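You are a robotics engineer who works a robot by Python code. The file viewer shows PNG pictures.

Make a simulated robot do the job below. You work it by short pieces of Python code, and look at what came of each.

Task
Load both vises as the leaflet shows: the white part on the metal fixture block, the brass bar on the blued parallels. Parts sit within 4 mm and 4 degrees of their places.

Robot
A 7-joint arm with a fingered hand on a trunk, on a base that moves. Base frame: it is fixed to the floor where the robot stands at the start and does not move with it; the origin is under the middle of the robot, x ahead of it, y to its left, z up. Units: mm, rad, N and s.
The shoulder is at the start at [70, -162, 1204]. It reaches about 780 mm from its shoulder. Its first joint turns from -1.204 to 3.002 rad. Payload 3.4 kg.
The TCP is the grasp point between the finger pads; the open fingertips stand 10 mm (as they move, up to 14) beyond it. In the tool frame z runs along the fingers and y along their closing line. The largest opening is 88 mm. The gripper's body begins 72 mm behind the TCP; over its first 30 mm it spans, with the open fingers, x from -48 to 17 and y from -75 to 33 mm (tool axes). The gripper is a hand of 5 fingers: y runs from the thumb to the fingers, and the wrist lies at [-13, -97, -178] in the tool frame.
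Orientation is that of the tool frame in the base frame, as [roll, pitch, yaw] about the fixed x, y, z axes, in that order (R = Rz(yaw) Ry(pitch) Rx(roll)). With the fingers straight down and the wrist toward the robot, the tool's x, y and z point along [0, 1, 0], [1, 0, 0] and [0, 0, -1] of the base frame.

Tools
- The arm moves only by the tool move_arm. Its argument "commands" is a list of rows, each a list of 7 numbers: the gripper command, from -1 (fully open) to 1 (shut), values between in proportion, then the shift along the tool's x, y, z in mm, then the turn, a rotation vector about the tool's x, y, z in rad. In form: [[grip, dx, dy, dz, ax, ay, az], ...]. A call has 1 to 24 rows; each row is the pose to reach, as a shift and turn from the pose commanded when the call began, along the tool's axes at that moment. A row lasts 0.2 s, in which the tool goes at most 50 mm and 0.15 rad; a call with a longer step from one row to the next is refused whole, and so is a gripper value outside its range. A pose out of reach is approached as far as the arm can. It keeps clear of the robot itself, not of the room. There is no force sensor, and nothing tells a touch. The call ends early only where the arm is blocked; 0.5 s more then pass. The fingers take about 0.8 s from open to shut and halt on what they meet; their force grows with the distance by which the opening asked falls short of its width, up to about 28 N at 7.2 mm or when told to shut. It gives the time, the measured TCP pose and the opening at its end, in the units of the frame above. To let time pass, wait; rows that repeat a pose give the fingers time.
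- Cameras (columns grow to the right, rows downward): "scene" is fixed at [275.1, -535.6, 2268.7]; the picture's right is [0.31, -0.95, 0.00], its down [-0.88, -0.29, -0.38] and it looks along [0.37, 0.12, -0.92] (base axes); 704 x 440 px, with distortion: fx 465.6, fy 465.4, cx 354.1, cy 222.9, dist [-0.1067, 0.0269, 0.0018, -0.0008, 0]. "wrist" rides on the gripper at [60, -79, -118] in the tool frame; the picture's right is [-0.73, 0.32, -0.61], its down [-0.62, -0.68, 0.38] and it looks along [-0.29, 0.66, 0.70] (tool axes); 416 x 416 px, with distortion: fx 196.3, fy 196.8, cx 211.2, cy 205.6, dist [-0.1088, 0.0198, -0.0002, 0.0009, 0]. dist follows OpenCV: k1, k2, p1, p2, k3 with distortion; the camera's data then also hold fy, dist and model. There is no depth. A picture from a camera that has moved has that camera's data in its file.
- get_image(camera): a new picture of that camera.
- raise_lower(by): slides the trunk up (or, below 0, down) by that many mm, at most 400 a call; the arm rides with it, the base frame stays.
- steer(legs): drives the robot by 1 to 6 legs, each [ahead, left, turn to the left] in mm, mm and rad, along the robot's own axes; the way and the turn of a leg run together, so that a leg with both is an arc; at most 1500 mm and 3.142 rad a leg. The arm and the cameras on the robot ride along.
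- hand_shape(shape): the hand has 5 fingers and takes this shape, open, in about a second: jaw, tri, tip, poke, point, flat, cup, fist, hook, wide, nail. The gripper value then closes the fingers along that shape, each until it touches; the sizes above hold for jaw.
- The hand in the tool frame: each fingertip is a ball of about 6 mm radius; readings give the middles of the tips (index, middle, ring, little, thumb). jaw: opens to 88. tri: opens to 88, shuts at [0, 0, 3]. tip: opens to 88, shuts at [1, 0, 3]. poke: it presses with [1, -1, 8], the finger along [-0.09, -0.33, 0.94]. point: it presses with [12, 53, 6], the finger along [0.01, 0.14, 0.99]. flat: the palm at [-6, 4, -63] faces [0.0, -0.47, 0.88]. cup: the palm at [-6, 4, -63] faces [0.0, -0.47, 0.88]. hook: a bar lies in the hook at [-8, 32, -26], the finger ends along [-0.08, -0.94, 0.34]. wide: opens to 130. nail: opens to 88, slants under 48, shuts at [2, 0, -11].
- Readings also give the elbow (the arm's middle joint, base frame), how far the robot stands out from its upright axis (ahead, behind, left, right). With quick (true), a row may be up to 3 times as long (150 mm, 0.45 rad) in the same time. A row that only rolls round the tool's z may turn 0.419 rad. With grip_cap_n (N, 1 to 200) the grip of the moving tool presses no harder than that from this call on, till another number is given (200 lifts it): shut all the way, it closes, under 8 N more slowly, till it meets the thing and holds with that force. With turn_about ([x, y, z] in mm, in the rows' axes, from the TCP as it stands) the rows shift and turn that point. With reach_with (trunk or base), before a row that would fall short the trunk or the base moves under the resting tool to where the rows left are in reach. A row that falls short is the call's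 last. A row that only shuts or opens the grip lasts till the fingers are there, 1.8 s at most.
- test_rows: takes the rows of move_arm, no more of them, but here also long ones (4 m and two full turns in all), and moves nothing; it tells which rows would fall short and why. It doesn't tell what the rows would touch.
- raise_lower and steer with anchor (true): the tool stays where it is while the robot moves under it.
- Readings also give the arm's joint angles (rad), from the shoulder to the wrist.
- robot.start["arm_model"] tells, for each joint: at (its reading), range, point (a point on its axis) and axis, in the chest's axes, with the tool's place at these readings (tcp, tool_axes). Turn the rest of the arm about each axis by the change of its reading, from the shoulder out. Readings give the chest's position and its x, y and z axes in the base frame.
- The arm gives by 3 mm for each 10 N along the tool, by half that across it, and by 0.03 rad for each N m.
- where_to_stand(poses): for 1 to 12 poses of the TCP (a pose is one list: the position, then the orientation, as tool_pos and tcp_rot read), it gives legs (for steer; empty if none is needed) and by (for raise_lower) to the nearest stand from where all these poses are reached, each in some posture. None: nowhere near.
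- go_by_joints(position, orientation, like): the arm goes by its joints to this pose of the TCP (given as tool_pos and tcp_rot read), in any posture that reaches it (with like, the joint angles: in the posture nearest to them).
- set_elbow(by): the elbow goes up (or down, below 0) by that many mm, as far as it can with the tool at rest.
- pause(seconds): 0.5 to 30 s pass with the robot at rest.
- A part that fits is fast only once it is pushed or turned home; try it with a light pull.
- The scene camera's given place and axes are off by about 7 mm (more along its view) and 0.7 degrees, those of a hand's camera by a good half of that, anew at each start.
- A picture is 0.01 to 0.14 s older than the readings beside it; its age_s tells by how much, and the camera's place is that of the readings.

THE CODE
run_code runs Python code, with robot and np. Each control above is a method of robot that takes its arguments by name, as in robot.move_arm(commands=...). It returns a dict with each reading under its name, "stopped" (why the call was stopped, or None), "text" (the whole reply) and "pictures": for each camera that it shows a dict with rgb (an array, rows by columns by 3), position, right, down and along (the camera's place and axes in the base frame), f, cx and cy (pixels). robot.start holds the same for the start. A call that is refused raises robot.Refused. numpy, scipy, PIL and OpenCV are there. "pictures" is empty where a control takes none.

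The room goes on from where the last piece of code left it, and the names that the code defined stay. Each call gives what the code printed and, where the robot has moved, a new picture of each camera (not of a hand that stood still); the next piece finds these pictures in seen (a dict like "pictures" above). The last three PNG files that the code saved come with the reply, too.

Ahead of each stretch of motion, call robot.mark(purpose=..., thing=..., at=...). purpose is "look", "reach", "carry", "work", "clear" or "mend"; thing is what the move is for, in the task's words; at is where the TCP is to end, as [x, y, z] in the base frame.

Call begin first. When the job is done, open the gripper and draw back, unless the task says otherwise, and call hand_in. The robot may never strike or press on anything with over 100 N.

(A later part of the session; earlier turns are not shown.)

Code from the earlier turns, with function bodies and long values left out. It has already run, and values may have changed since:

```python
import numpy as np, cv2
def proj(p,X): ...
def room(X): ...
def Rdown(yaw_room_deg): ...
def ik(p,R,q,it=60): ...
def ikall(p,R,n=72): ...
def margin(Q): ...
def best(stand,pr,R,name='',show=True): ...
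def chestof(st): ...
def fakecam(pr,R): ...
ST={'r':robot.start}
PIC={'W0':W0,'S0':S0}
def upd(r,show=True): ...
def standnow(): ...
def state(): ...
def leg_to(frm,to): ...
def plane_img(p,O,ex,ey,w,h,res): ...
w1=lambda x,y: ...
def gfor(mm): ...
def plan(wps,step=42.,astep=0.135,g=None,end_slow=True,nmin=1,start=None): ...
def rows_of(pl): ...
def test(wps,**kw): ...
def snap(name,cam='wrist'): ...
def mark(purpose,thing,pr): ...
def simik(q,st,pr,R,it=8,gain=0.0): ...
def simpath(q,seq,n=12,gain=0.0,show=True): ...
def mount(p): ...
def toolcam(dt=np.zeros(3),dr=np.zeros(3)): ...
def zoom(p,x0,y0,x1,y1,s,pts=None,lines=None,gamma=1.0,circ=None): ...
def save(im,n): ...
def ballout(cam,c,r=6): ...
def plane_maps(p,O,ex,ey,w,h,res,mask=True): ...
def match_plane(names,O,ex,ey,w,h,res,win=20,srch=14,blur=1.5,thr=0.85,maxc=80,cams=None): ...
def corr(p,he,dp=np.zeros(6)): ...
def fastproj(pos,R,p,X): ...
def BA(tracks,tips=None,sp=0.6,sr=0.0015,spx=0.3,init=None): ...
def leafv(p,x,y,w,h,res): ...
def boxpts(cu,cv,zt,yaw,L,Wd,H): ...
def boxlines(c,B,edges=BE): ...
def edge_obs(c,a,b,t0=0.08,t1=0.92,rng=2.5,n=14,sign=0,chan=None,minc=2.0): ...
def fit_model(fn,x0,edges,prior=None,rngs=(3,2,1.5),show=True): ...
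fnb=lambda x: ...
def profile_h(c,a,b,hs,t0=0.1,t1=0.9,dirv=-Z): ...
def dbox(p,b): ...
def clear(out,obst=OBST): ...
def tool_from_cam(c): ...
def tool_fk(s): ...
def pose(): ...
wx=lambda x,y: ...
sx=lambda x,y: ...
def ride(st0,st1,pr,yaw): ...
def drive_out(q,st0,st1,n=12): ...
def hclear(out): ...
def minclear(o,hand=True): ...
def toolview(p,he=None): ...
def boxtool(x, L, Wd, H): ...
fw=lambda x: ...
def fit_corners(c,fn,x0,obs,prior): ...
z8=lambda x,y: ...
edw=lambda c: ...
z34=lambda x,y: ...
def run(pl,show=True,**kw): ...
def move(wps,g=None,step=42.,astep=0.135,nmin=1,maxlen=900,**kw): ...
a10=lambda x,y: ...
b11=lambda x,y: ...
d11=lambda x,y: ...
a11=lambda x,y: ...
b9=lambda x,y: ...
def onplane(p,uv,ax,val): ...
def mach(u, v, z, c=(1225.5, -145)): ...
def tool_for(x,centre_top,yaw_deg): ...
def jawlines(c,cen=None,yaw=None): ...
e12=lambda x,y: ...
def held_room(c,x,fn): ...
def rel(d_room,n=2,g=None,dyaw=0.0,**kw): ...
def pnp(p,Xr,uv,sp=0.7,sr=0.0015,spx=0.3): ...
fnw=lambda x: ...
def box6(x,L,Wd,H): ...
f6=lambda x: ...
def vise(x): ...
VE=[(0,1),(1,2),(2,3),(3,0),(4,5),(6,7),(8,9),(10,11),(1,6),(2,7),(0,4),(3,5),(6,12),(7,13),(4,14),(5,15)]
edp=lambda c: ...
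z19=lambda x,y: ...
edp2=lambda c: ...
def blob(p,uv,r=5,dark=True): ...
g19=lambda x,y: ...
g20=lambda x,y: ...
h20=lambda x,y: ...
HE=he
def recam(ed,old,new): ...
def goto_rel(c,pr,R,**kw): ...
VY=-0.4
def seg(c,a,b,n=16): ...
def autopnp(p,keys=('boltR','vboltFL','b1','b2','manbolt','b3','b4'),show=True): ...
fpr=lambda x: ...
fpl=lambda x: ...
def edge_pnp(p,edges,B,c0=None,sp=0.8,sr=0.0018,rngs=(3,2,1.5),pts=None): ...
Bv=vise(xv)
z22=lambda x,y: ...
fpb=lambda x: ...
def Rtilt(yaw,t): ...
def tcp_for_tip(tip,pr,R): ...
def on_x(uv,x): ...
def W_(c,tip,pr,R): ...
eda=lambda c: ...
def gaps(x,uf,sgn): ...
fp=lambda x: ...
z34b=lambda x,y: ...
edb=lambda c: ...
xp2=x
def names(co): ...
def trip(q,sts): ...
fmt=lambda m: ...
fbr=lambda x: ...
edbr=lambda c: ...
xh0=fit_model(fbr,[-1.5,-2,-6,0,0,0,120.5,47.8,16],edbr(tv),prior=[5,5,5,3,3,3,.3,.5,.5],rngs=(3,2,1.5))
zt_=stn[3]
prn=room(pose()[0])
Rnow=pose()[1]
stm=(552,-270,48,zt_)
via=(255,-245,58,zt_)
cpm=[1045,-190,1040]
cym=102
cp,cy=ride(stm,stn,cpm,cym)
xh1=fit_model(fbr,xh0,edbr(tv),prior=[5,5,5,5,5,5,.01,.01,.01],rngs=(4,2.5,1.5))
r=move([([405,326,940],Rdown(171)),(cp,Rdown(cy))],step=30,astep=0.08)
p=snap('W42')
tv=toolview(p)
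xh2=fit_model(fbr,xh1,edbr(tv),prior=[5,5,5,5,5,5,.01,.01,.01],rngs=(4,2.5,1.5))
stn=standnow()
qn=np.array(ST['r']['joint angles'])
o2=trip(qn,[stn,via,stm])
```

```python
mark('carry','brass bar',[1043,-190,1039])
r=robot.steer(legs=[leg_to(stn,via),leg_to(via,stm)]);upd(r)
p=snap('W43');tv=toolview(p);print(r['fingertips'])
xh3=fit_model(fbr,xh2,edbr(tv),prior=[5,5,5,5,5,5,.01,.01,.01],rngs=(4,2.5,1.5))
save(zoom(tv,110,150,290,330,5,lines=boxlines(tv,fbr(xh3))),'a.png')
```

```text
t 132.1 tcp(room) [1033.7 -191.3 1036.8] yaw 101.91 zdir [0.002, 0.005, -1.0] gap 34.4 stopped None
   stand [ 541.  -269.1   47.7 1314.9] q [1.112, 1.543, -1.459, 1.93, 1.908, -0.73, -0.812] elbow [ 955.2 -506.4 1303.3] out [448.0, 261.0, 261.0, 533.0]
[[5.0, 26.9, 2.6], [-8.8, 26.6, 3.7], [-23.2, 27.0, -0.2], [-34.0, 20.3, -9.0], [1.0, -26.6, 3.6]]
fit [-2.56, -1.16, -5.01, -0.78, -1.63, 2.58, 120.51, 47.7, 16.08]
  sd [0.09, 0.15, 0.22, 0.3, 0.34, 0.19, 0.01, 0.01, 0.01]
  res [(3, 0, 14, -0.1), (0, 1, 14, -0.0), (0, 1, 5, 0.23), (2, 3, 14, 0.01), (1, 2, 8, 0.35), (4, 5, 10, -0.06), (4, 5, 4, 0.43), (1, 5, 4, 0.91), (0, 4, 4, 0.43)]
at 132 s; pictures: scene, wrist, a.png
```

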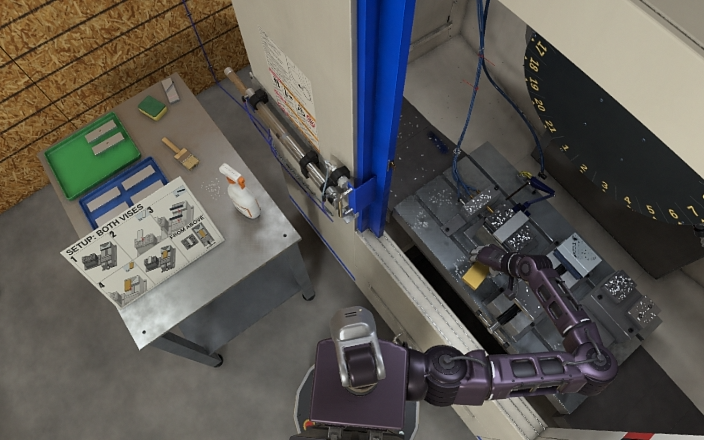

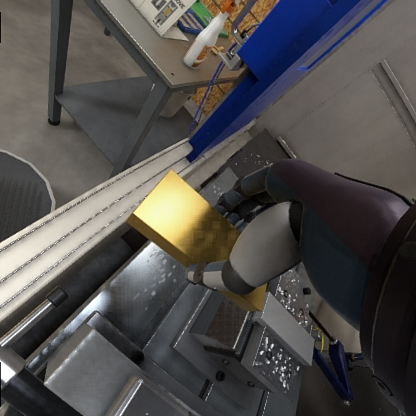

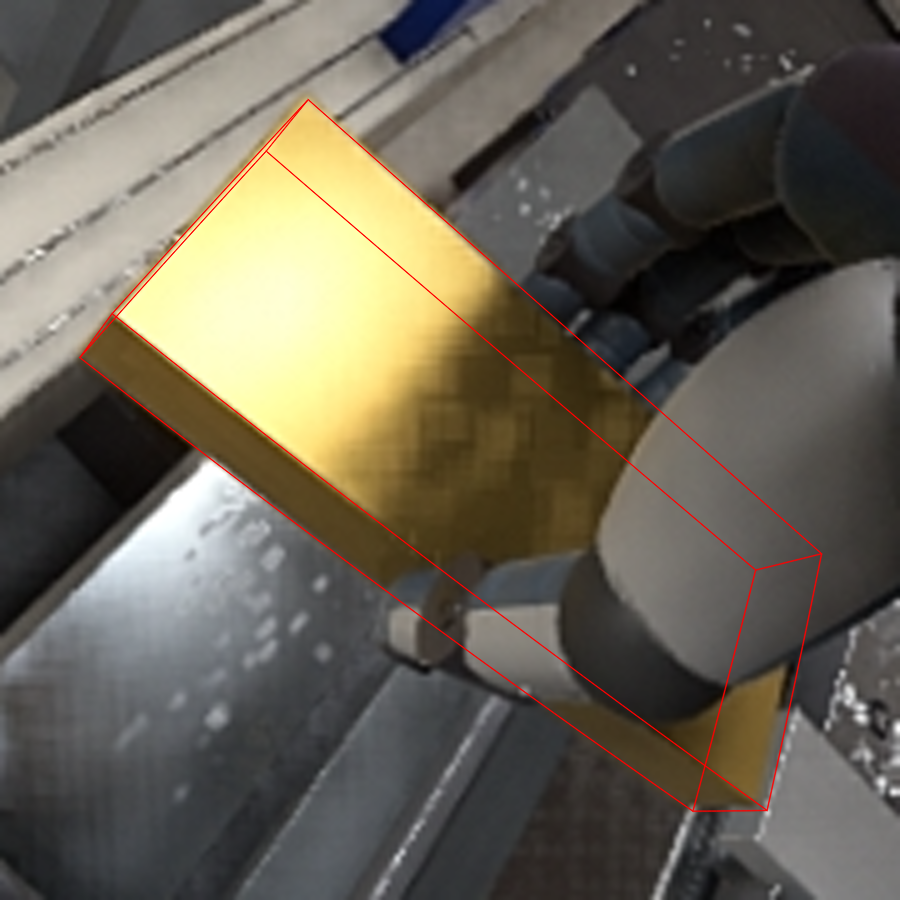

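```python
YC=(1,0.3,-1.3)
def fitbar(tv,x0,show=True,skip=()):
    e0=[(c_,i,j,dict(kw,chan=YC) if (i,j) not in((0,1),) else kw) for c_,i,j,kw in edbr(tv)]
    xa=fit_model(fbr,x0,e0,prior=[5,5,5,5,5,5,.01,.01,.01],rngs=(4,2.5),show=False)
    if show: print('colour fit',np.round(xa,2))
    return fit_model(fbr,xa,[e for k,e in enumerate(edbr(tv)) if k not in skip],prior=[2,2,2,2,2,2,.01,.01,.01],rngs=(1.3,1.0),show=show)
xh3=fitbar(tv,xh2)
save(zoom(tv,110,150,290,330,5,lines=boxlines(tv,fbr(xh3))),'a.png')
stn=standnow();qn=np.array(ST['r']['joint angles']);prn=room(pose()[0]);Rnow=pose()[1]
xm=xh3.copy();xm[3:6]=[-0.4,-0.7,1.4]
TGT=np.array([1222.8,-337.65,965.6+16.1])
pt_,Rt_=tool_for(xm,TGT,90+VY);print(pt_,room(Rt_[:,1]),room(Rt_[:,2]))
q2,o3=simpath(qn,[(stn,prn,Rnow),(stn,[1170,-265,1030],Rdown(94)),(stn,pt_+[0,0,16],Rt_),(stn,pt_-[0,0,3],Rt_)],gain=0.03);print(fmt(minclear(o3,hand=False)))
pl=plan([([1160,-262,1032],Rdown(95)),(pt_+[0,0,30],Rt_),(pt_+[4,-4,-4],Rt_)],step=36,astep=0.1)
print(len(pl),robot.test_rows(commands=rows_of(pl))['text'])
```

```text
colour fit [ -2.1  -0.9  -4.3  -0.7  -0.3   2.1 120.5  47.7  16.1]
fit [-2.61, -0.85, -4.07, -0.62, -0.19, 2.09, 120.51, 47.7, 16.08]
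  sd [0.07, 0.14, 0.22, 0.3, 0.29, 0.16, 0.01, 0.01, 0.01]
  res [(3, 0, 14, -0.1), (0, 1, 14, 0.0), (0, 1, 5, -0.18), (2, 3, 14, -0.01), (1, 2, 6, -0.13), (4, 5, 10, -0.08), (4, 5, 3, 0.24), (1, 5, 4, 0.0), (0, 4, 4, 0.46)]
[1220.1 -336.9  977.7] [-0.  1. -0.] [-0. -0. -1.]
   -> [1170 -265 1030] err 0.0 m 0.43 [1.08, 1.45, -1.39, 1.26, 2.27, -0.98, -1.3] elbow [ 972.4 -485.1 1288. ] sh [ 707.4 -326.  1314.9]
   -> [1220.1 -336.9  993.7] err 0.0 m 0.19 [0.96, 1.27, -1.32, 0.65, 2.41, -1.23, -1.66] elbow [ 987.4 -444.8 1253.8] sh [ 707.4 -326.  1314.9]
   -> [1220.1 -336.9  974.7] err 0.0 m 0.17 [0.89, 1.21, -1.22, 0.56, 2.38, -1.24, -1.7] elbow [ 988.3 -433.2 1238.5] sh [ 707.4 -326.  1314.9]
{'bracket': 411, 'post': 353, 'postR': 61, 'bottle': 762}
10 every row is in reach
fingertips at the last pose, as now bent (base frame): [[823.0, -952.0, 971.0], [834.0, -960.0, 970.0], [846.0, -968.0, 974.0], [853.0, -979.0, 984.0], [796.0, -999.0, 972.0]]
at 132 s; pictures: scene, wrist, a.png
```

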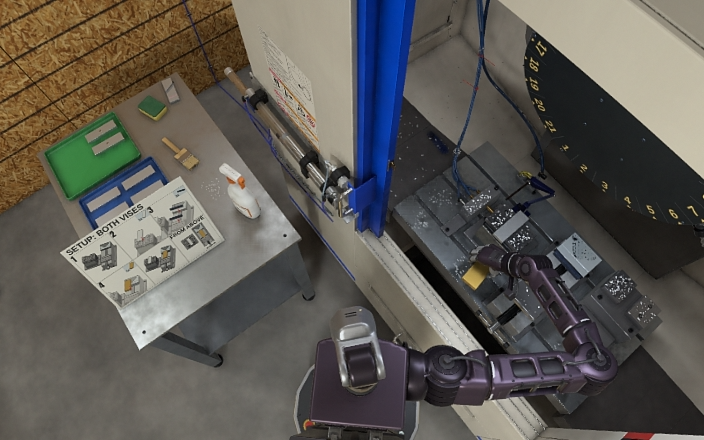

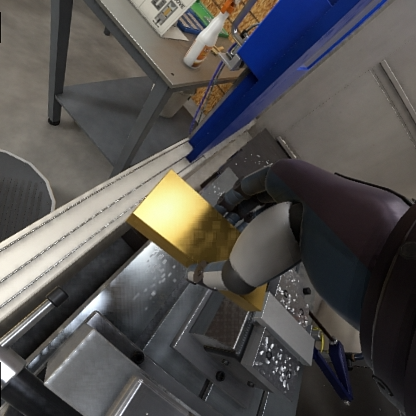

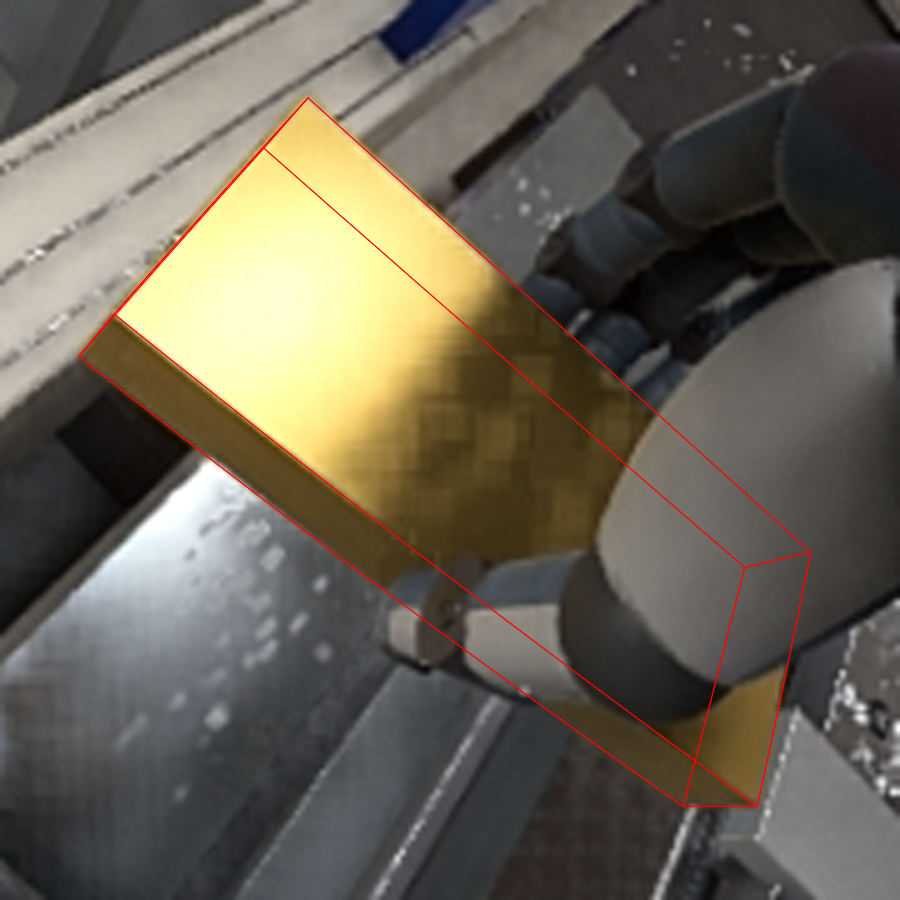

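```python
mark('carry','brass bar',pt_)
r=move([([1155,-268,1032],Rdown(95)),(pt_+[-4,4,38],Rt_),(pt_+[0,0,17],Rt_)],step=32,astep=0.1)
p=snap('W44');tv=toolview(p);print(r['fingertips'])
xh4=fitbar(tv,xh3)
c=corr(p,HE);print(VE);print(np.c_[np.arange(len(Bv)),room(Bv),proj(c,Bv)])
save(zoom(c,60,110,340,390,4,lines=[seg(c,Bv[i],Bv[j]) for i,j in VE]+[(l,(0,255,0)) for l in boxlines(tv,fbr(xh4))]),'a.png');save(zoom(c,60,110,340,390,4,gamma=0.7),'b.png')
```

```text
t 134.7 tcp(room) [1219.9 -338.4  994.3] yaw 91.21 zdir [-0.01, -0.007, -1.0] gap 34.4 stopped None
   stand [ 543.1 -270.5   47.7 1316. ] q [0.977, 1.29, -1.347, 0.688, 2.426, -1.21, -1.651] elbow [ 983.7 -447.  1260.2] out [466.0, 261.0, 261.0, 687.0]
[[4.0, 27.0, 3.9], [-8.8, 26.6, 3.7], [-23.2, 27.0, -0.2], [-34.0, 20.3, -9.0], [0.5, -27.1, 3.1]]
colour fit [ -2.9  -1.   -4.3  -0.   -0.4   2.1 120.5  47.7  16.1]
fit [-2.99, -1.07, -4.3, 0.4, -0.27, 2.02, 120.51, 47.7, 16.08]
  sd [0.08, 0.13, 0.2, 0.28, 0.28, 0.16, 0.01, 0.01, 0.01]
  res [(3, 0, 14, -0.02), (0, 1, 14, -0.08), (0, 1, 5, 0.13), (2, 3, 14, 0.0), (1, 2, 8, -0.03), (4, 5, 10, -0.04), (4, 5, 5, -0.2), (1, 5, 4, -0.13), (0, 4, 2, 0.75)]
[(0, 1), (1, 2), (2, 3), (3, 0), (4, 5), (6, 7), (8, 9), (10, 11), (1, 6), (2, 7), (0, 4), (3, 5), (6, 12), (7, 13), (4, 14), (5, 15)]
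[[   0.  1160.2 -280.7  946.8  161.   175.1]
 [   1.  1286.1 -281.5  946.8  242.8  245.4]
 [   2.  1285.4 -394.6  946.8  209.8  346.6]
 [   3.  1159.5 -393.8  946.8   80.3  267.3]
 [   4.  1160.2 -280.7  970.3  171.   163. ]
 [   5.  1159.5 -393.8  970.3   83.2  261.8]
 [   6.  1286.1 -281.5  969.6  256.9  240.5]
 [   7.  1285.4 -394.6  969.6  226.7  350.4]
 [   8.  1159.9 -323.3  946.8  137.1  201.6]
 [   9.  1285.9 -324.1  946.8  232.9  276.6]
 [  10.  1159.7 -351.2  946.8  117.5  223.8]
 [  11.  1285.7 -352.   946.8  224.9  301.3]
 [  12.  1366.1 -282.   969.6  297.3  276.7]
 [  13.  1365.4 -395.1  969.6  285.4  381.1]
 [  14.  1080.2 -280.2  970.3  104.6  103.7]
 [  15.  1079.5 -393.3  970.3  -35.4  175.3]]
at 135 s; pictures: scene, wrist, a.png, b.png
```

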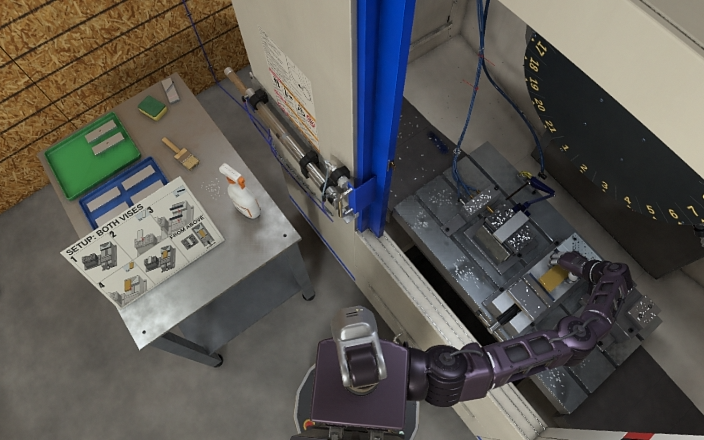

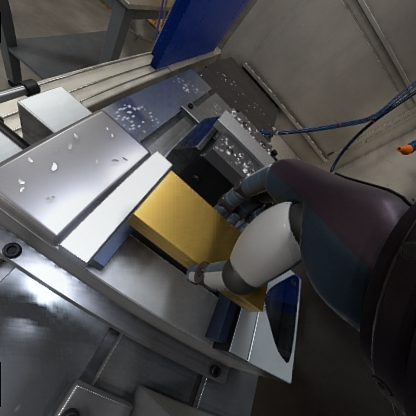

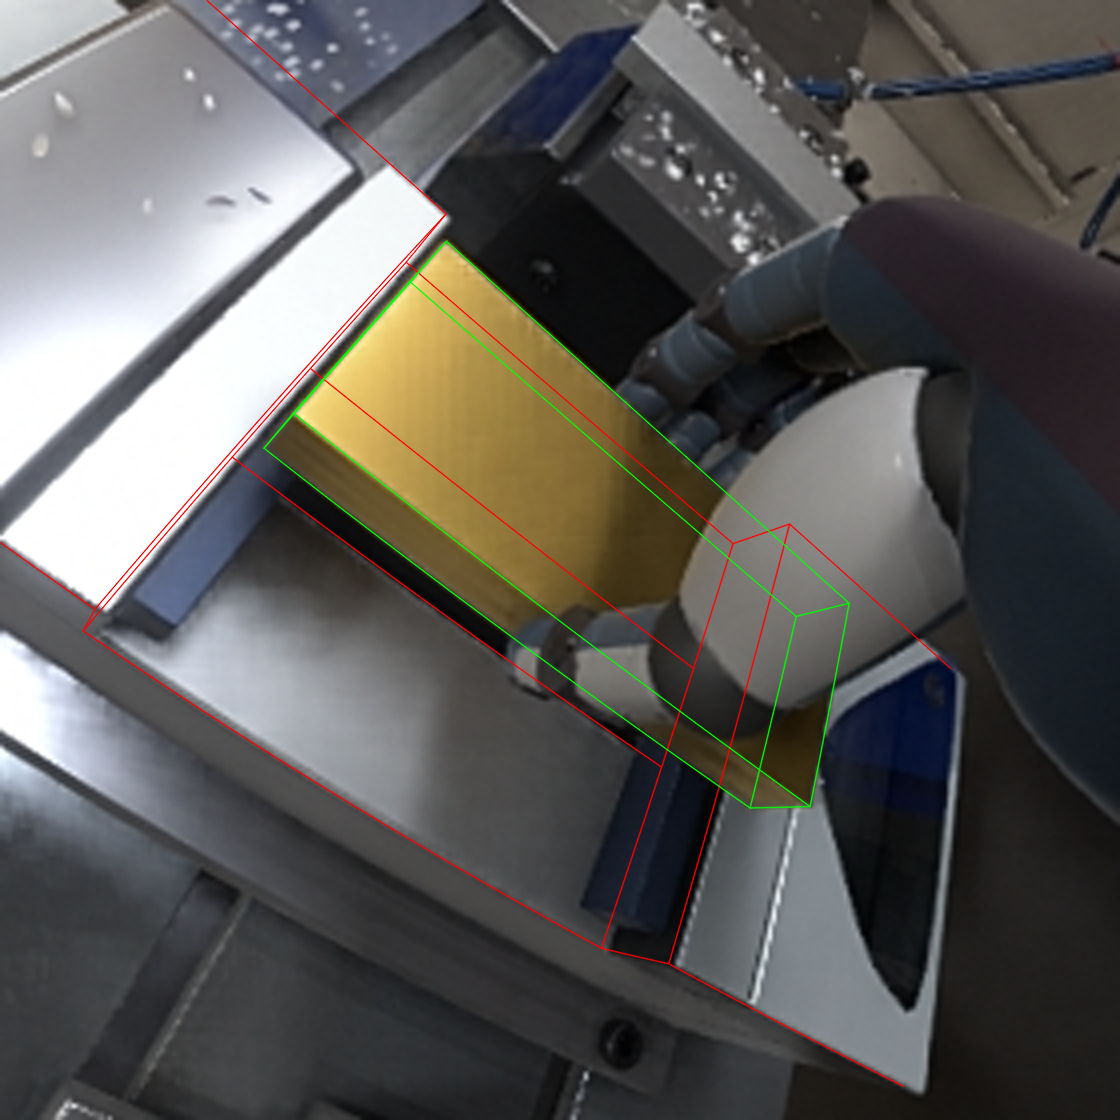

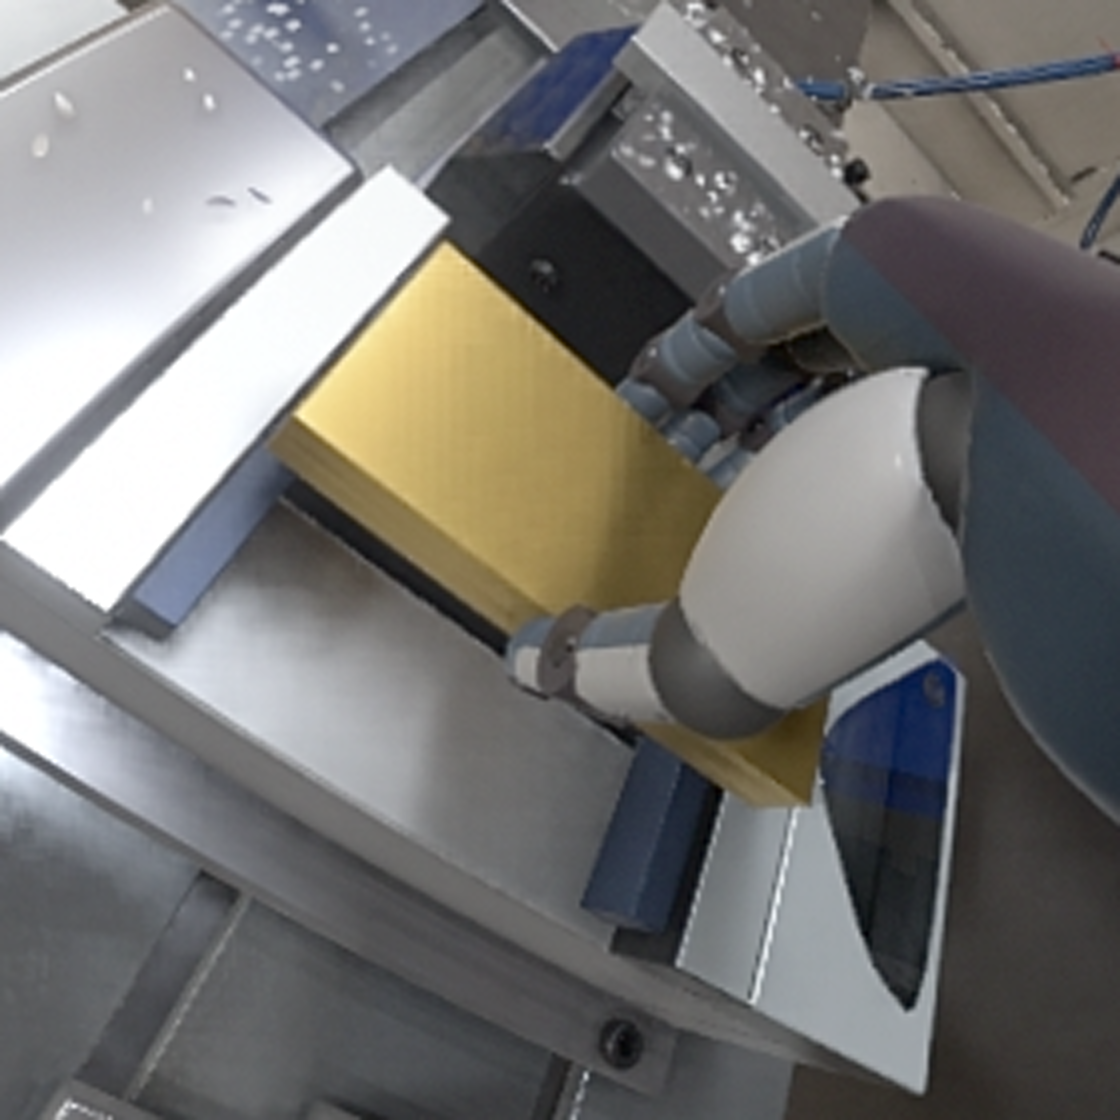

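```python
EB=[(4,5,dict(t0=0.05,t1=0.95,n=16)),(6,7,dict(t0=0.76,t1=0.97,n=10)),(3,2,dict(t0=0.2,t1=0.9,n=12)),(7,13,dict(t0=0.05,t1=0.9,n=12)),(5,15,dict(t0=0.02,t1=0.2,n=8)),(4,14,dict(t0=0.03,t1=0.2,n=6)),(10,11,dict(t0=0.12,t1=0.5,n=10))]
c44=edge_pnp(PIC['W44'],EB,Bv,sp=1.2,sr=0.0025)
Bw=held_room(c44,xh4,fbr);print(Bw)
xp1=np.array([1280.3,-338.4,965.6,88.3,104.5,9.3,18.4])
L_=[seg(c44,Bv[i],Bv[j]) for i,j in VE]+[(l,(0,255,0)) for x_ in(xp1,xp2) for l in boxlines(c44,fpb(x_))]
save(np.hstack([zoom(c44,70,215,140,285,10,lines=L_,gamma=0.7),zoom(c44,70,215,140,285,10,gamma=0.7)]),'a.png')
save(np.hstack([zoom(c44,195,290,265,360,10,lines=L_,gamma=0.55),zoom(c44,195,290,265,360,10,gamma=0.55)]),'b.png')
```

```text
cam [-1.16, -1.0, 0.12] [0.0049, 0.0002, 0.0018] [(4, 5, 16, 0.09), (6, 7, 10, -0.09), (3, 2, 10, 0.14), (7, 13, 12, -0.03), (5, 15, 8, 0.27), (4, 14, 6, -0.03), (10, 11, 10, 0.36)]
held top centre [1222.8 -338.6  998.7] axis heading -0.72 bottom z [983.2 982.4 982.  982.8] tool [1219.7 -337.6  994.4]
[[1162.3 -361.7  999.3]
 [1282.8 -363.2  998.5]
 [1283.4 -315.5  998.1]
 [1162.9 -314.   998.9]
 [1162.2 -361.8  983.2]
 [1282.6 -363.3  982.4]
 [1283.2 -315.6  982. ]
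 [1162.7 -314.1  982.8]]
at 135 s; pictures: a.png, b.png
```

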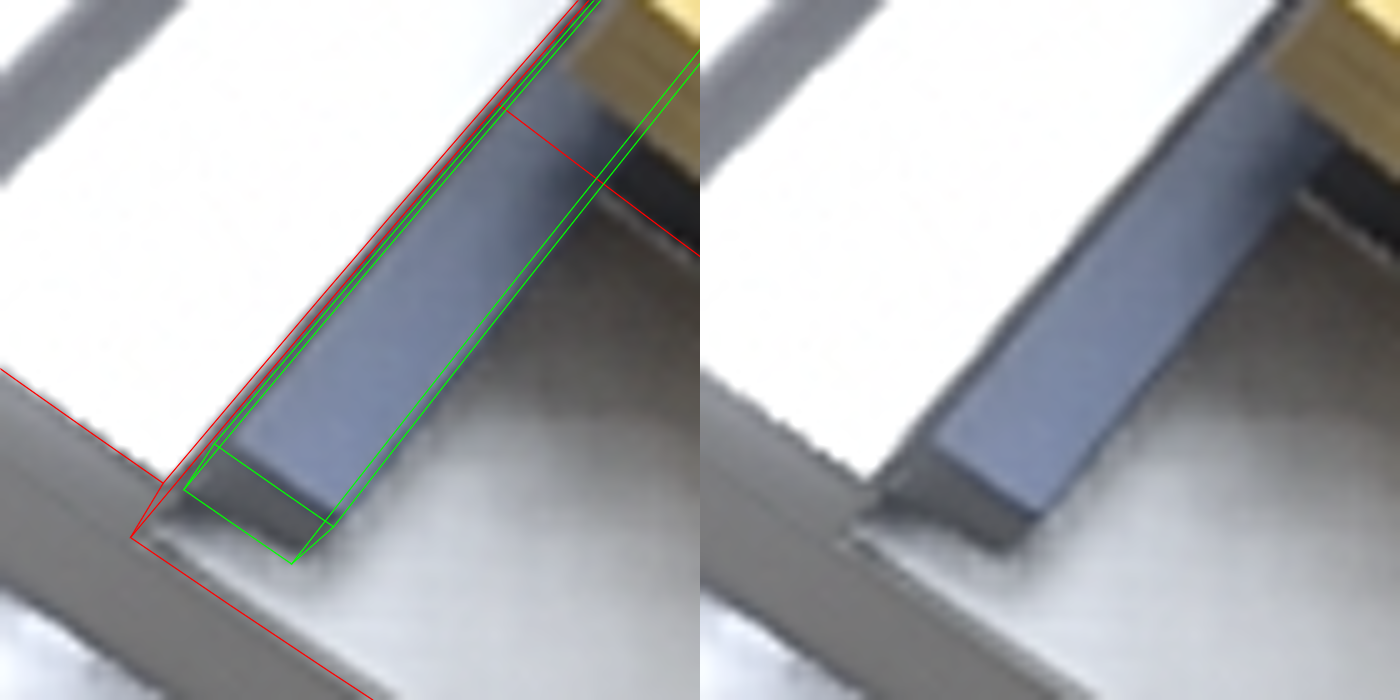

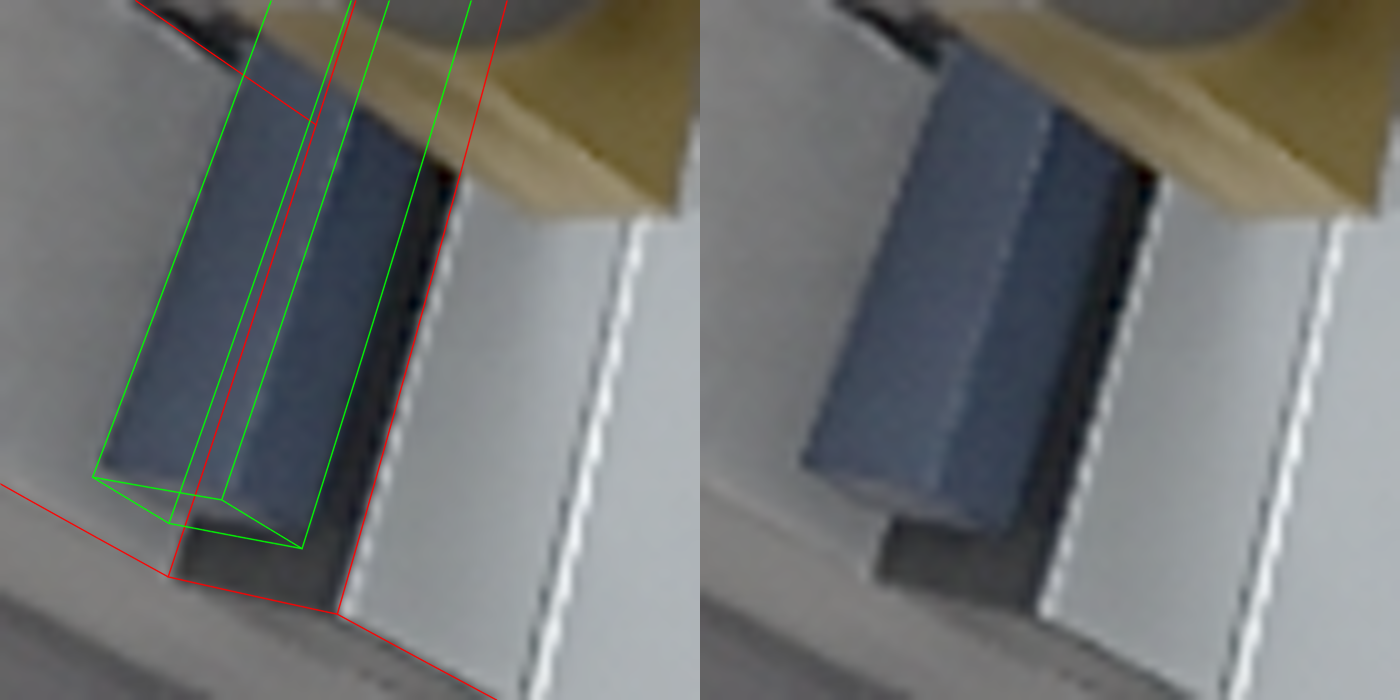

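```python
prn=room(pose()[0]);Rnow=pose()[1]
mark('carry','brass bar',prn+[0.1,0.9,-17.5])
r=move([(prn+[0.1,0.9,-10.0],Rnow)],step=7)
p=snap('W45');tv=toolview(p);print(r['fingertips'])
xh5=fitbar(tv,xh4)
c45=edge_pnp(p,[(4,5,dict(t0=0.05,t1=0.95,n=16)),(6,7,dict(t0=0.8,t1=0.97,n=10))]+EB[2:],Bv,sp=1.2,sr=0.0025)
Bw=held_room(c45,xh5,fbr);print(Bw[4:])
save(zoom(c45,60,110,340,390,4,lines=[seg(c45,Bv[i],Bv[j]) for i,j in VE]+[(l,(0,255,0)) for l in boxlines(tv,fbr(xh5))]),'a.png')
```

```text
t 136.4 tcp(room) [1220.5 -337.3  985.2] yaw 90.98 zdir [-0.01, -0.008, -1.0] gap 34.4 stopped None
   stand [ 543.2 -270.3   47.7 1316. ] q [0.955, 1.269, -1.339, 0.658, 2.436, -1.204, -1.669] elbow [ 986.  -443.1 1255. ] out [467.0, 261.0, 261.0, 685.0]
[[4.0, 27.0, 3.9], [-8.8, 26.6, 3.7], [-23.2, 27.0, -0.2], [-34.0, 20.3, -9.0], [0.5, -27.1, 3.1]]
colour fit [ -2.9  -1.   -4.3   0.1  -0.2   1.9 120.5  47.7  16.1]
fit [-3.06, -0.97, -4.17, 0.28, -0.35, 2.03, 120.51, 47.7, 16.08]
  sd [0.08, 0.13, 0.2, 0.28, 0.27, 0.16, 0.01, 0.01, 0.01]
  res [(3, 0, 14, 0.0), (0, 1, 14, -0.05), (0, 1, 5, -0.04), (2, 3, 14, -0.0), (1, 2, 8, -0.08), (4, 5, 10, -0.0), (4, 5, 5, -0.14), (1, 5, 4, -0.24), (0, 4, 2, 0.24)]
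cam [-0.44, -0.04, -0.07] [0.0087, 0.0005, 0.0] [(4, 5, 16, 0.05), (6, 7, 10, -0.09), (3, 2, 10, 0.13), (7, 13, 12, 0.02), (5, 15, 8, 0.24), (4, 14, 6, 0.04), (10, 11, 10, 0.45)]
held top centre [1222.9 -337.4  989.3] axis heading -0.73 bottom z [973.8 972.9 972.6 973.6] tool [1219.8 -336.5  985.2]
[[1162.2 -360.5  973.8]
 [1282.7 -362.1  972.9]
 [1283.3 -314.4  972.6]
 [1162.8 -312.8  973.6]]
at 136 s; pictures: scene, wrist, a.png
```

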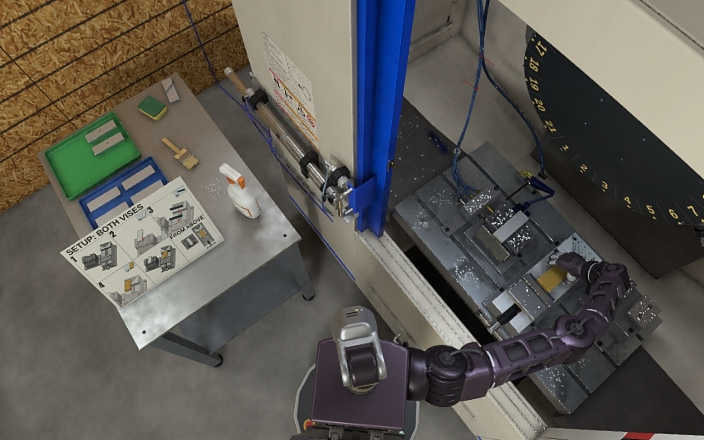

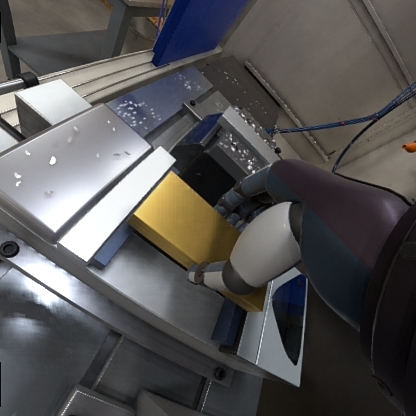

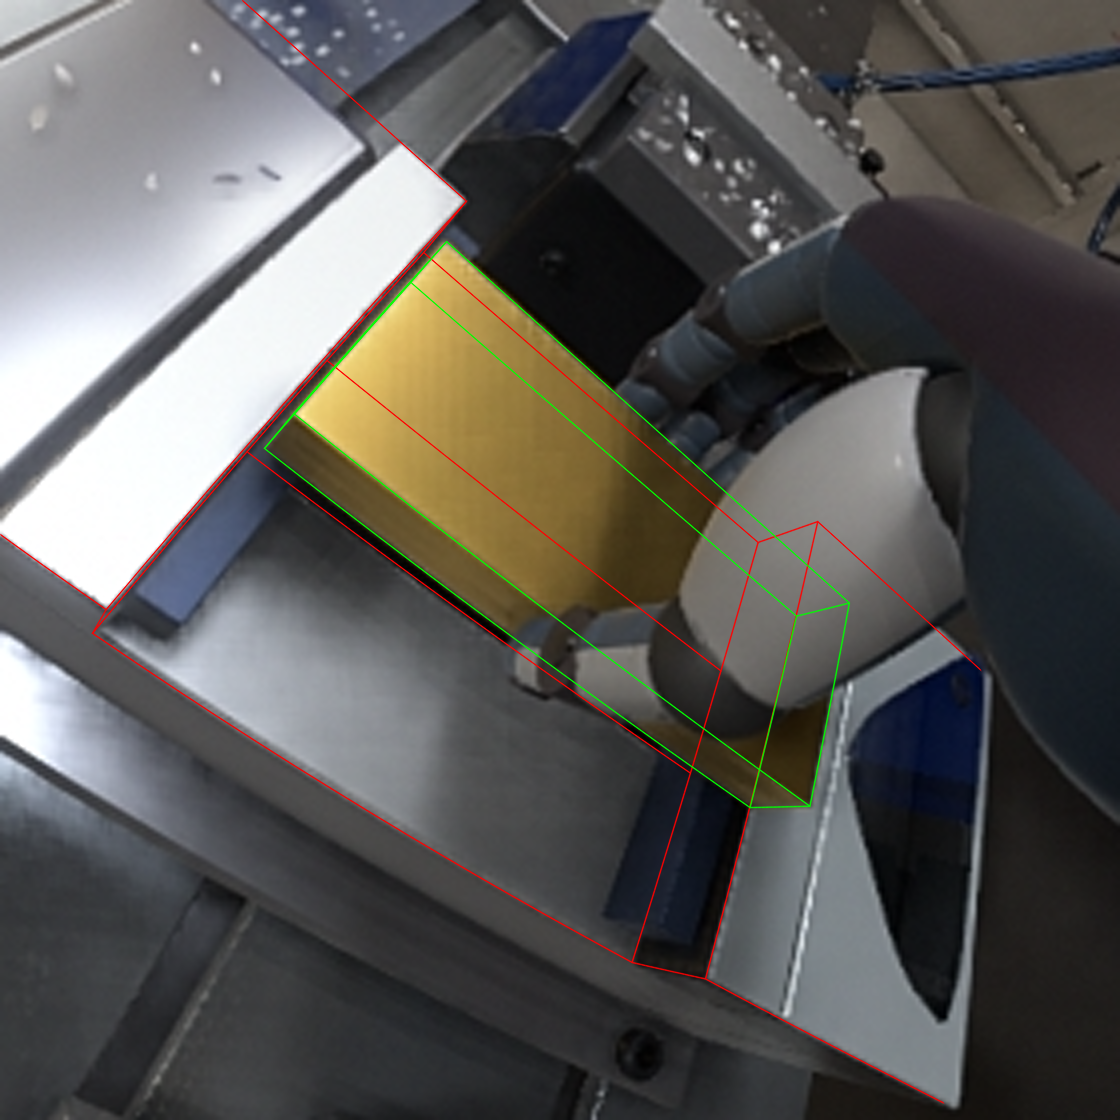

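```python
prn=room(pose()[0]);Rnow=pose()[1]
r=move([(prn+[0,-0.1,-9.8],Rnow)],step=5)
p=snap('W46');tv=toolview(p);print(r['fingertips'])
xh6=fitbar(tv,xh5)
c46=edge_pnp(p,[(4,5,dict(t0=0.05,t1=0.95,n=16)),(6,7,dict(t0=0.8,t1=0.97,n=10))]+EB[2:6],Bv,sp=1.2,sr=0.0025)
Bw=held_room(c46,xh6,fbr);print(Bw[4:])
save(zoom(c46,60,110,340,390,4,lines=[seg(c46,Bv[i],Bv[j]) for i,j in VE]+[(l,(0,255,0)) for l in boxlines(tv,fbr(xh6))]),'a.png')
save(np.hstack([zoom(c46,80,200,160,280,8,gamma=0.7),zoom(c46,205,285,285,365,8,gamma=0.55)]),'b.png')
```

```text
t 137.5 tcp(room) [1221.  -336.8  977.8] yaw 90.67 zdir [-0.01, -0.005, -1.0] gap 34.3 stopped None
   stand [ 542.9 -270.3   47.7 1316.1] q [0.935, 1.248, -1.33, 0.628, 2.447, -1.201, -1.684] elbow [ 985.4 -439.2 1247.7] out [468.0, 261.0, 261.0, 684.0]
[[6.3, 27.1, 4.4], [-8.8, 26.6, 3.7], [-23.2, 27.0, -0.2], [-34.0, 20.3, -9.0], [0.5, -27.1, 3.1]]
colour fit [ -2.8  -0.7  -4.    0.1  -1.4   0.8 120.5  47.7  16.1]
fit [-2.99, -1.02, -4.51, 0.53, -0.8, 0.43, 120.51, 47.7, 16.08]
  sd [0.07, 0.17, 0.31, 0.32, 0.33, 0.17, 0.01, 0.01, 0.01]
  res [(3, 0, 14, 0.09), (0, 1, 14, 0.01), (0, 1, 5, 0.1), (2, 3, 2, -0.09), (1, 2, 8, -0.01), (4, 5, 10, -0.03), (4, 5, 5, -0.0), (1, 5, 4, -0.09), (0, 4, 4, -0.27)]
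cam [0.02, -0.47, 1.08] [0.0076, 0.0004, 0.0013] [(4, 5, 16, -0.0), (6, 7, 10, -0.08), (3, 2, 10, 0.19), (7, 13, 12, 0.07), (5, 15, 8, 0.16), (4, 14, 6, -0.17)]
held top centre [1222.8 -336.7  982.1] axis heading 0.38 bottom z [966.2 966.1 965.7 965.8] tool [1219.8 -335.7  977.6]
[[1162.7 -361.1  966.2]
 [1283.3 -360.3  966.1]
 [1282.9 -312.6  965.7]
 [1162.4 -313.4  965.8]]
at 137 s; pictures: scene, wrist, a.png, b.png
```

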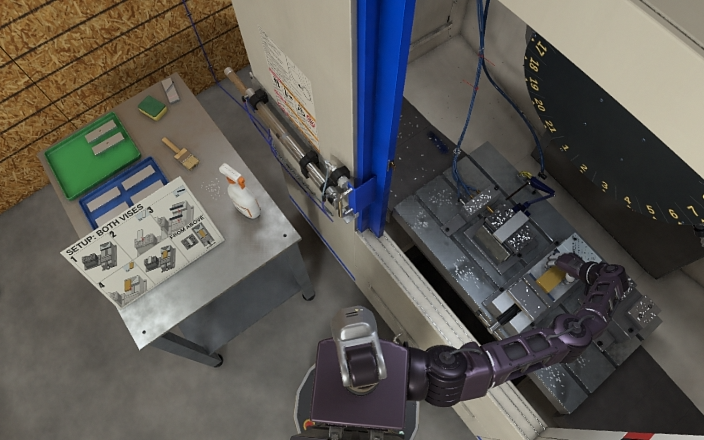

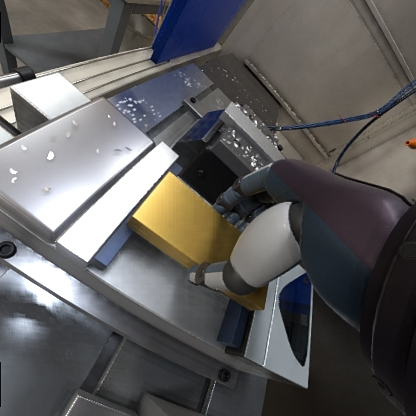

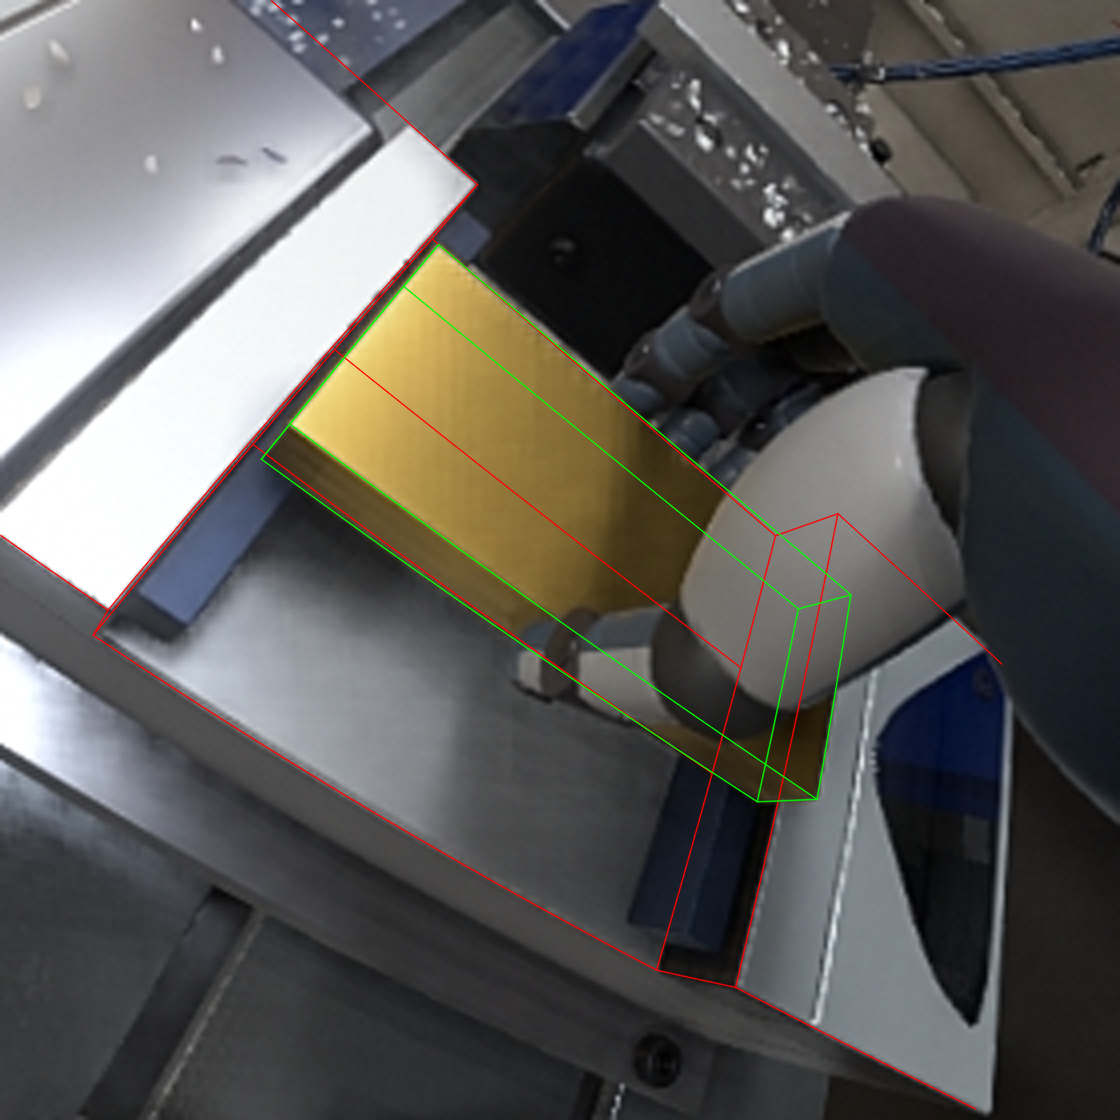

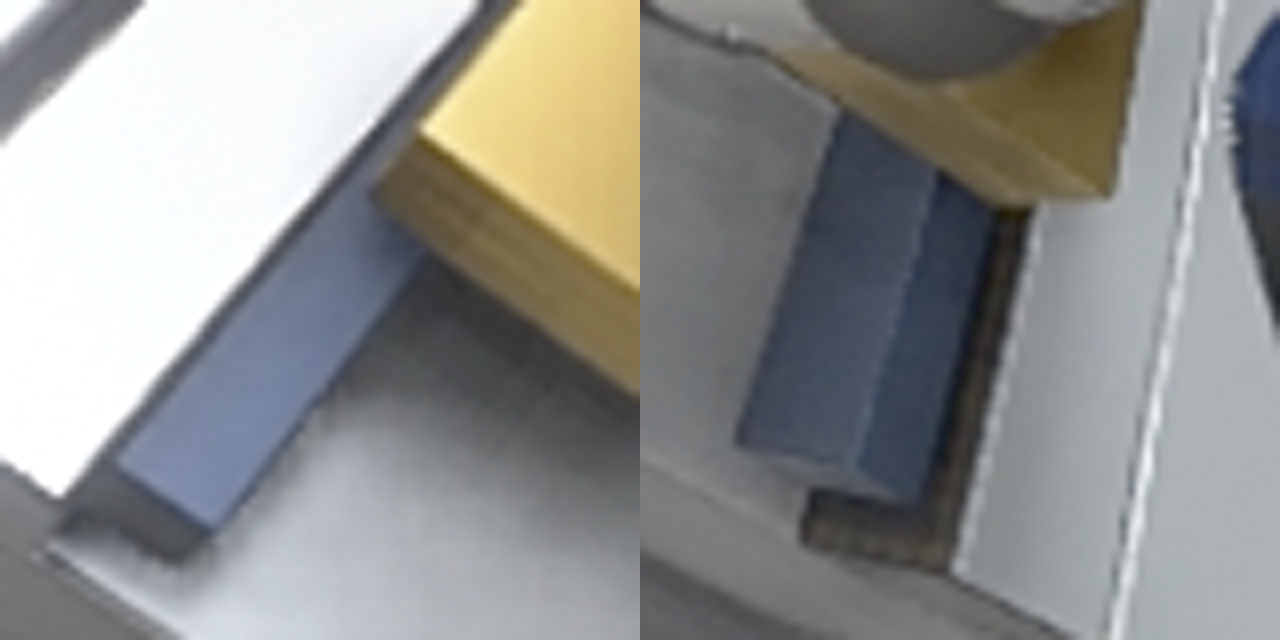

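```python
prn=room(pose()[0]);Rnow=pose()[1]
mark('clear','brass bar',prn+[-10,0,50])
r=robot.move_arm(commands=[[gfor(68),0,0,0,0,0,0]]);ST['g']=gfor(68);upd(r);print(r['fingertips'])
assert r['finger_gap']>60
r=move([(prn+[0,0,24],Rnow),(prn+[-12,4,52],Rnow)],step=24,g=gfor(80))
p=snap('W47')
EB2=[(4,5,dict(t0=0.05,t1=0.95,n=16)),(6,7,dict(t0=0.8,t1=0.97,n=10))]+EB[2:6]
c47=edge_pnp(p,EB2,Bv,sp=1.2,sr=0.0025)
xbf=np.array([1222.8,-336.7,982,0.3,120.5,47.7,16.1])
save(zoom(c47,40,110,320,390,4,lines=[seg(c47,Bv[i],Bv[j]) for i,j in VE]+[(l,(0,255,0)) for l in boxlines(c47,fnb(xbf))]),'a.png');save(zoom(c47,40,110,320,390,4,gamma=0.7),'b.png')
```

```text
t 139.5 tcp(room) [1219.7 -336.8  975.3] yaw 90.79 zdir [-0.011, -0.007, -1.0] gap 66.8 stopped None
   stand [ 540.4 -270.6   47.7 1314.7] q [0.935, 1.23, -1.328, 0.592, 2.447, -1.215, -1.7] elbow [ 985.9 -435.2 1243.8] out [472.0, 261.0, 261.0, 684.0]
[[4.5, 39.4, 3.5], [-9.3, 40.7, 3.4], [-23.8, 40.1, -0.7], [-35.4, 39.5, -11.3], [0.4, -40.8, 1.9]]
t 140.8 tcp(room) [1208.4 -334.1 1030. ] yaw 90.81 zdir [-0.01, -0.006, -1.0] gap 79.0 stopped None
   stand [ 540.1 -270.3   47.7 1314.5] q [1.112, 1.412, -1.447, 0.913, 2.393, -1.162, -1.52] elbow [ 974.4 -474.6 1283.7] out [469.0, 261.0, 261.0, 676.0]
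cam [0.25, 0.35, -0.35] [0.0023, -0.0005, -0.001] [(4, 5, 16, 0.1), (6, 7, 10, -0.1), (3, 2, 12, 0.01), (7, 13, 12, 0.12), (5, 15, 8, 0.05), (4, 14, 6, -0.4)]
at 141 s; pictures: scene, wrist, a.png, b.png
```

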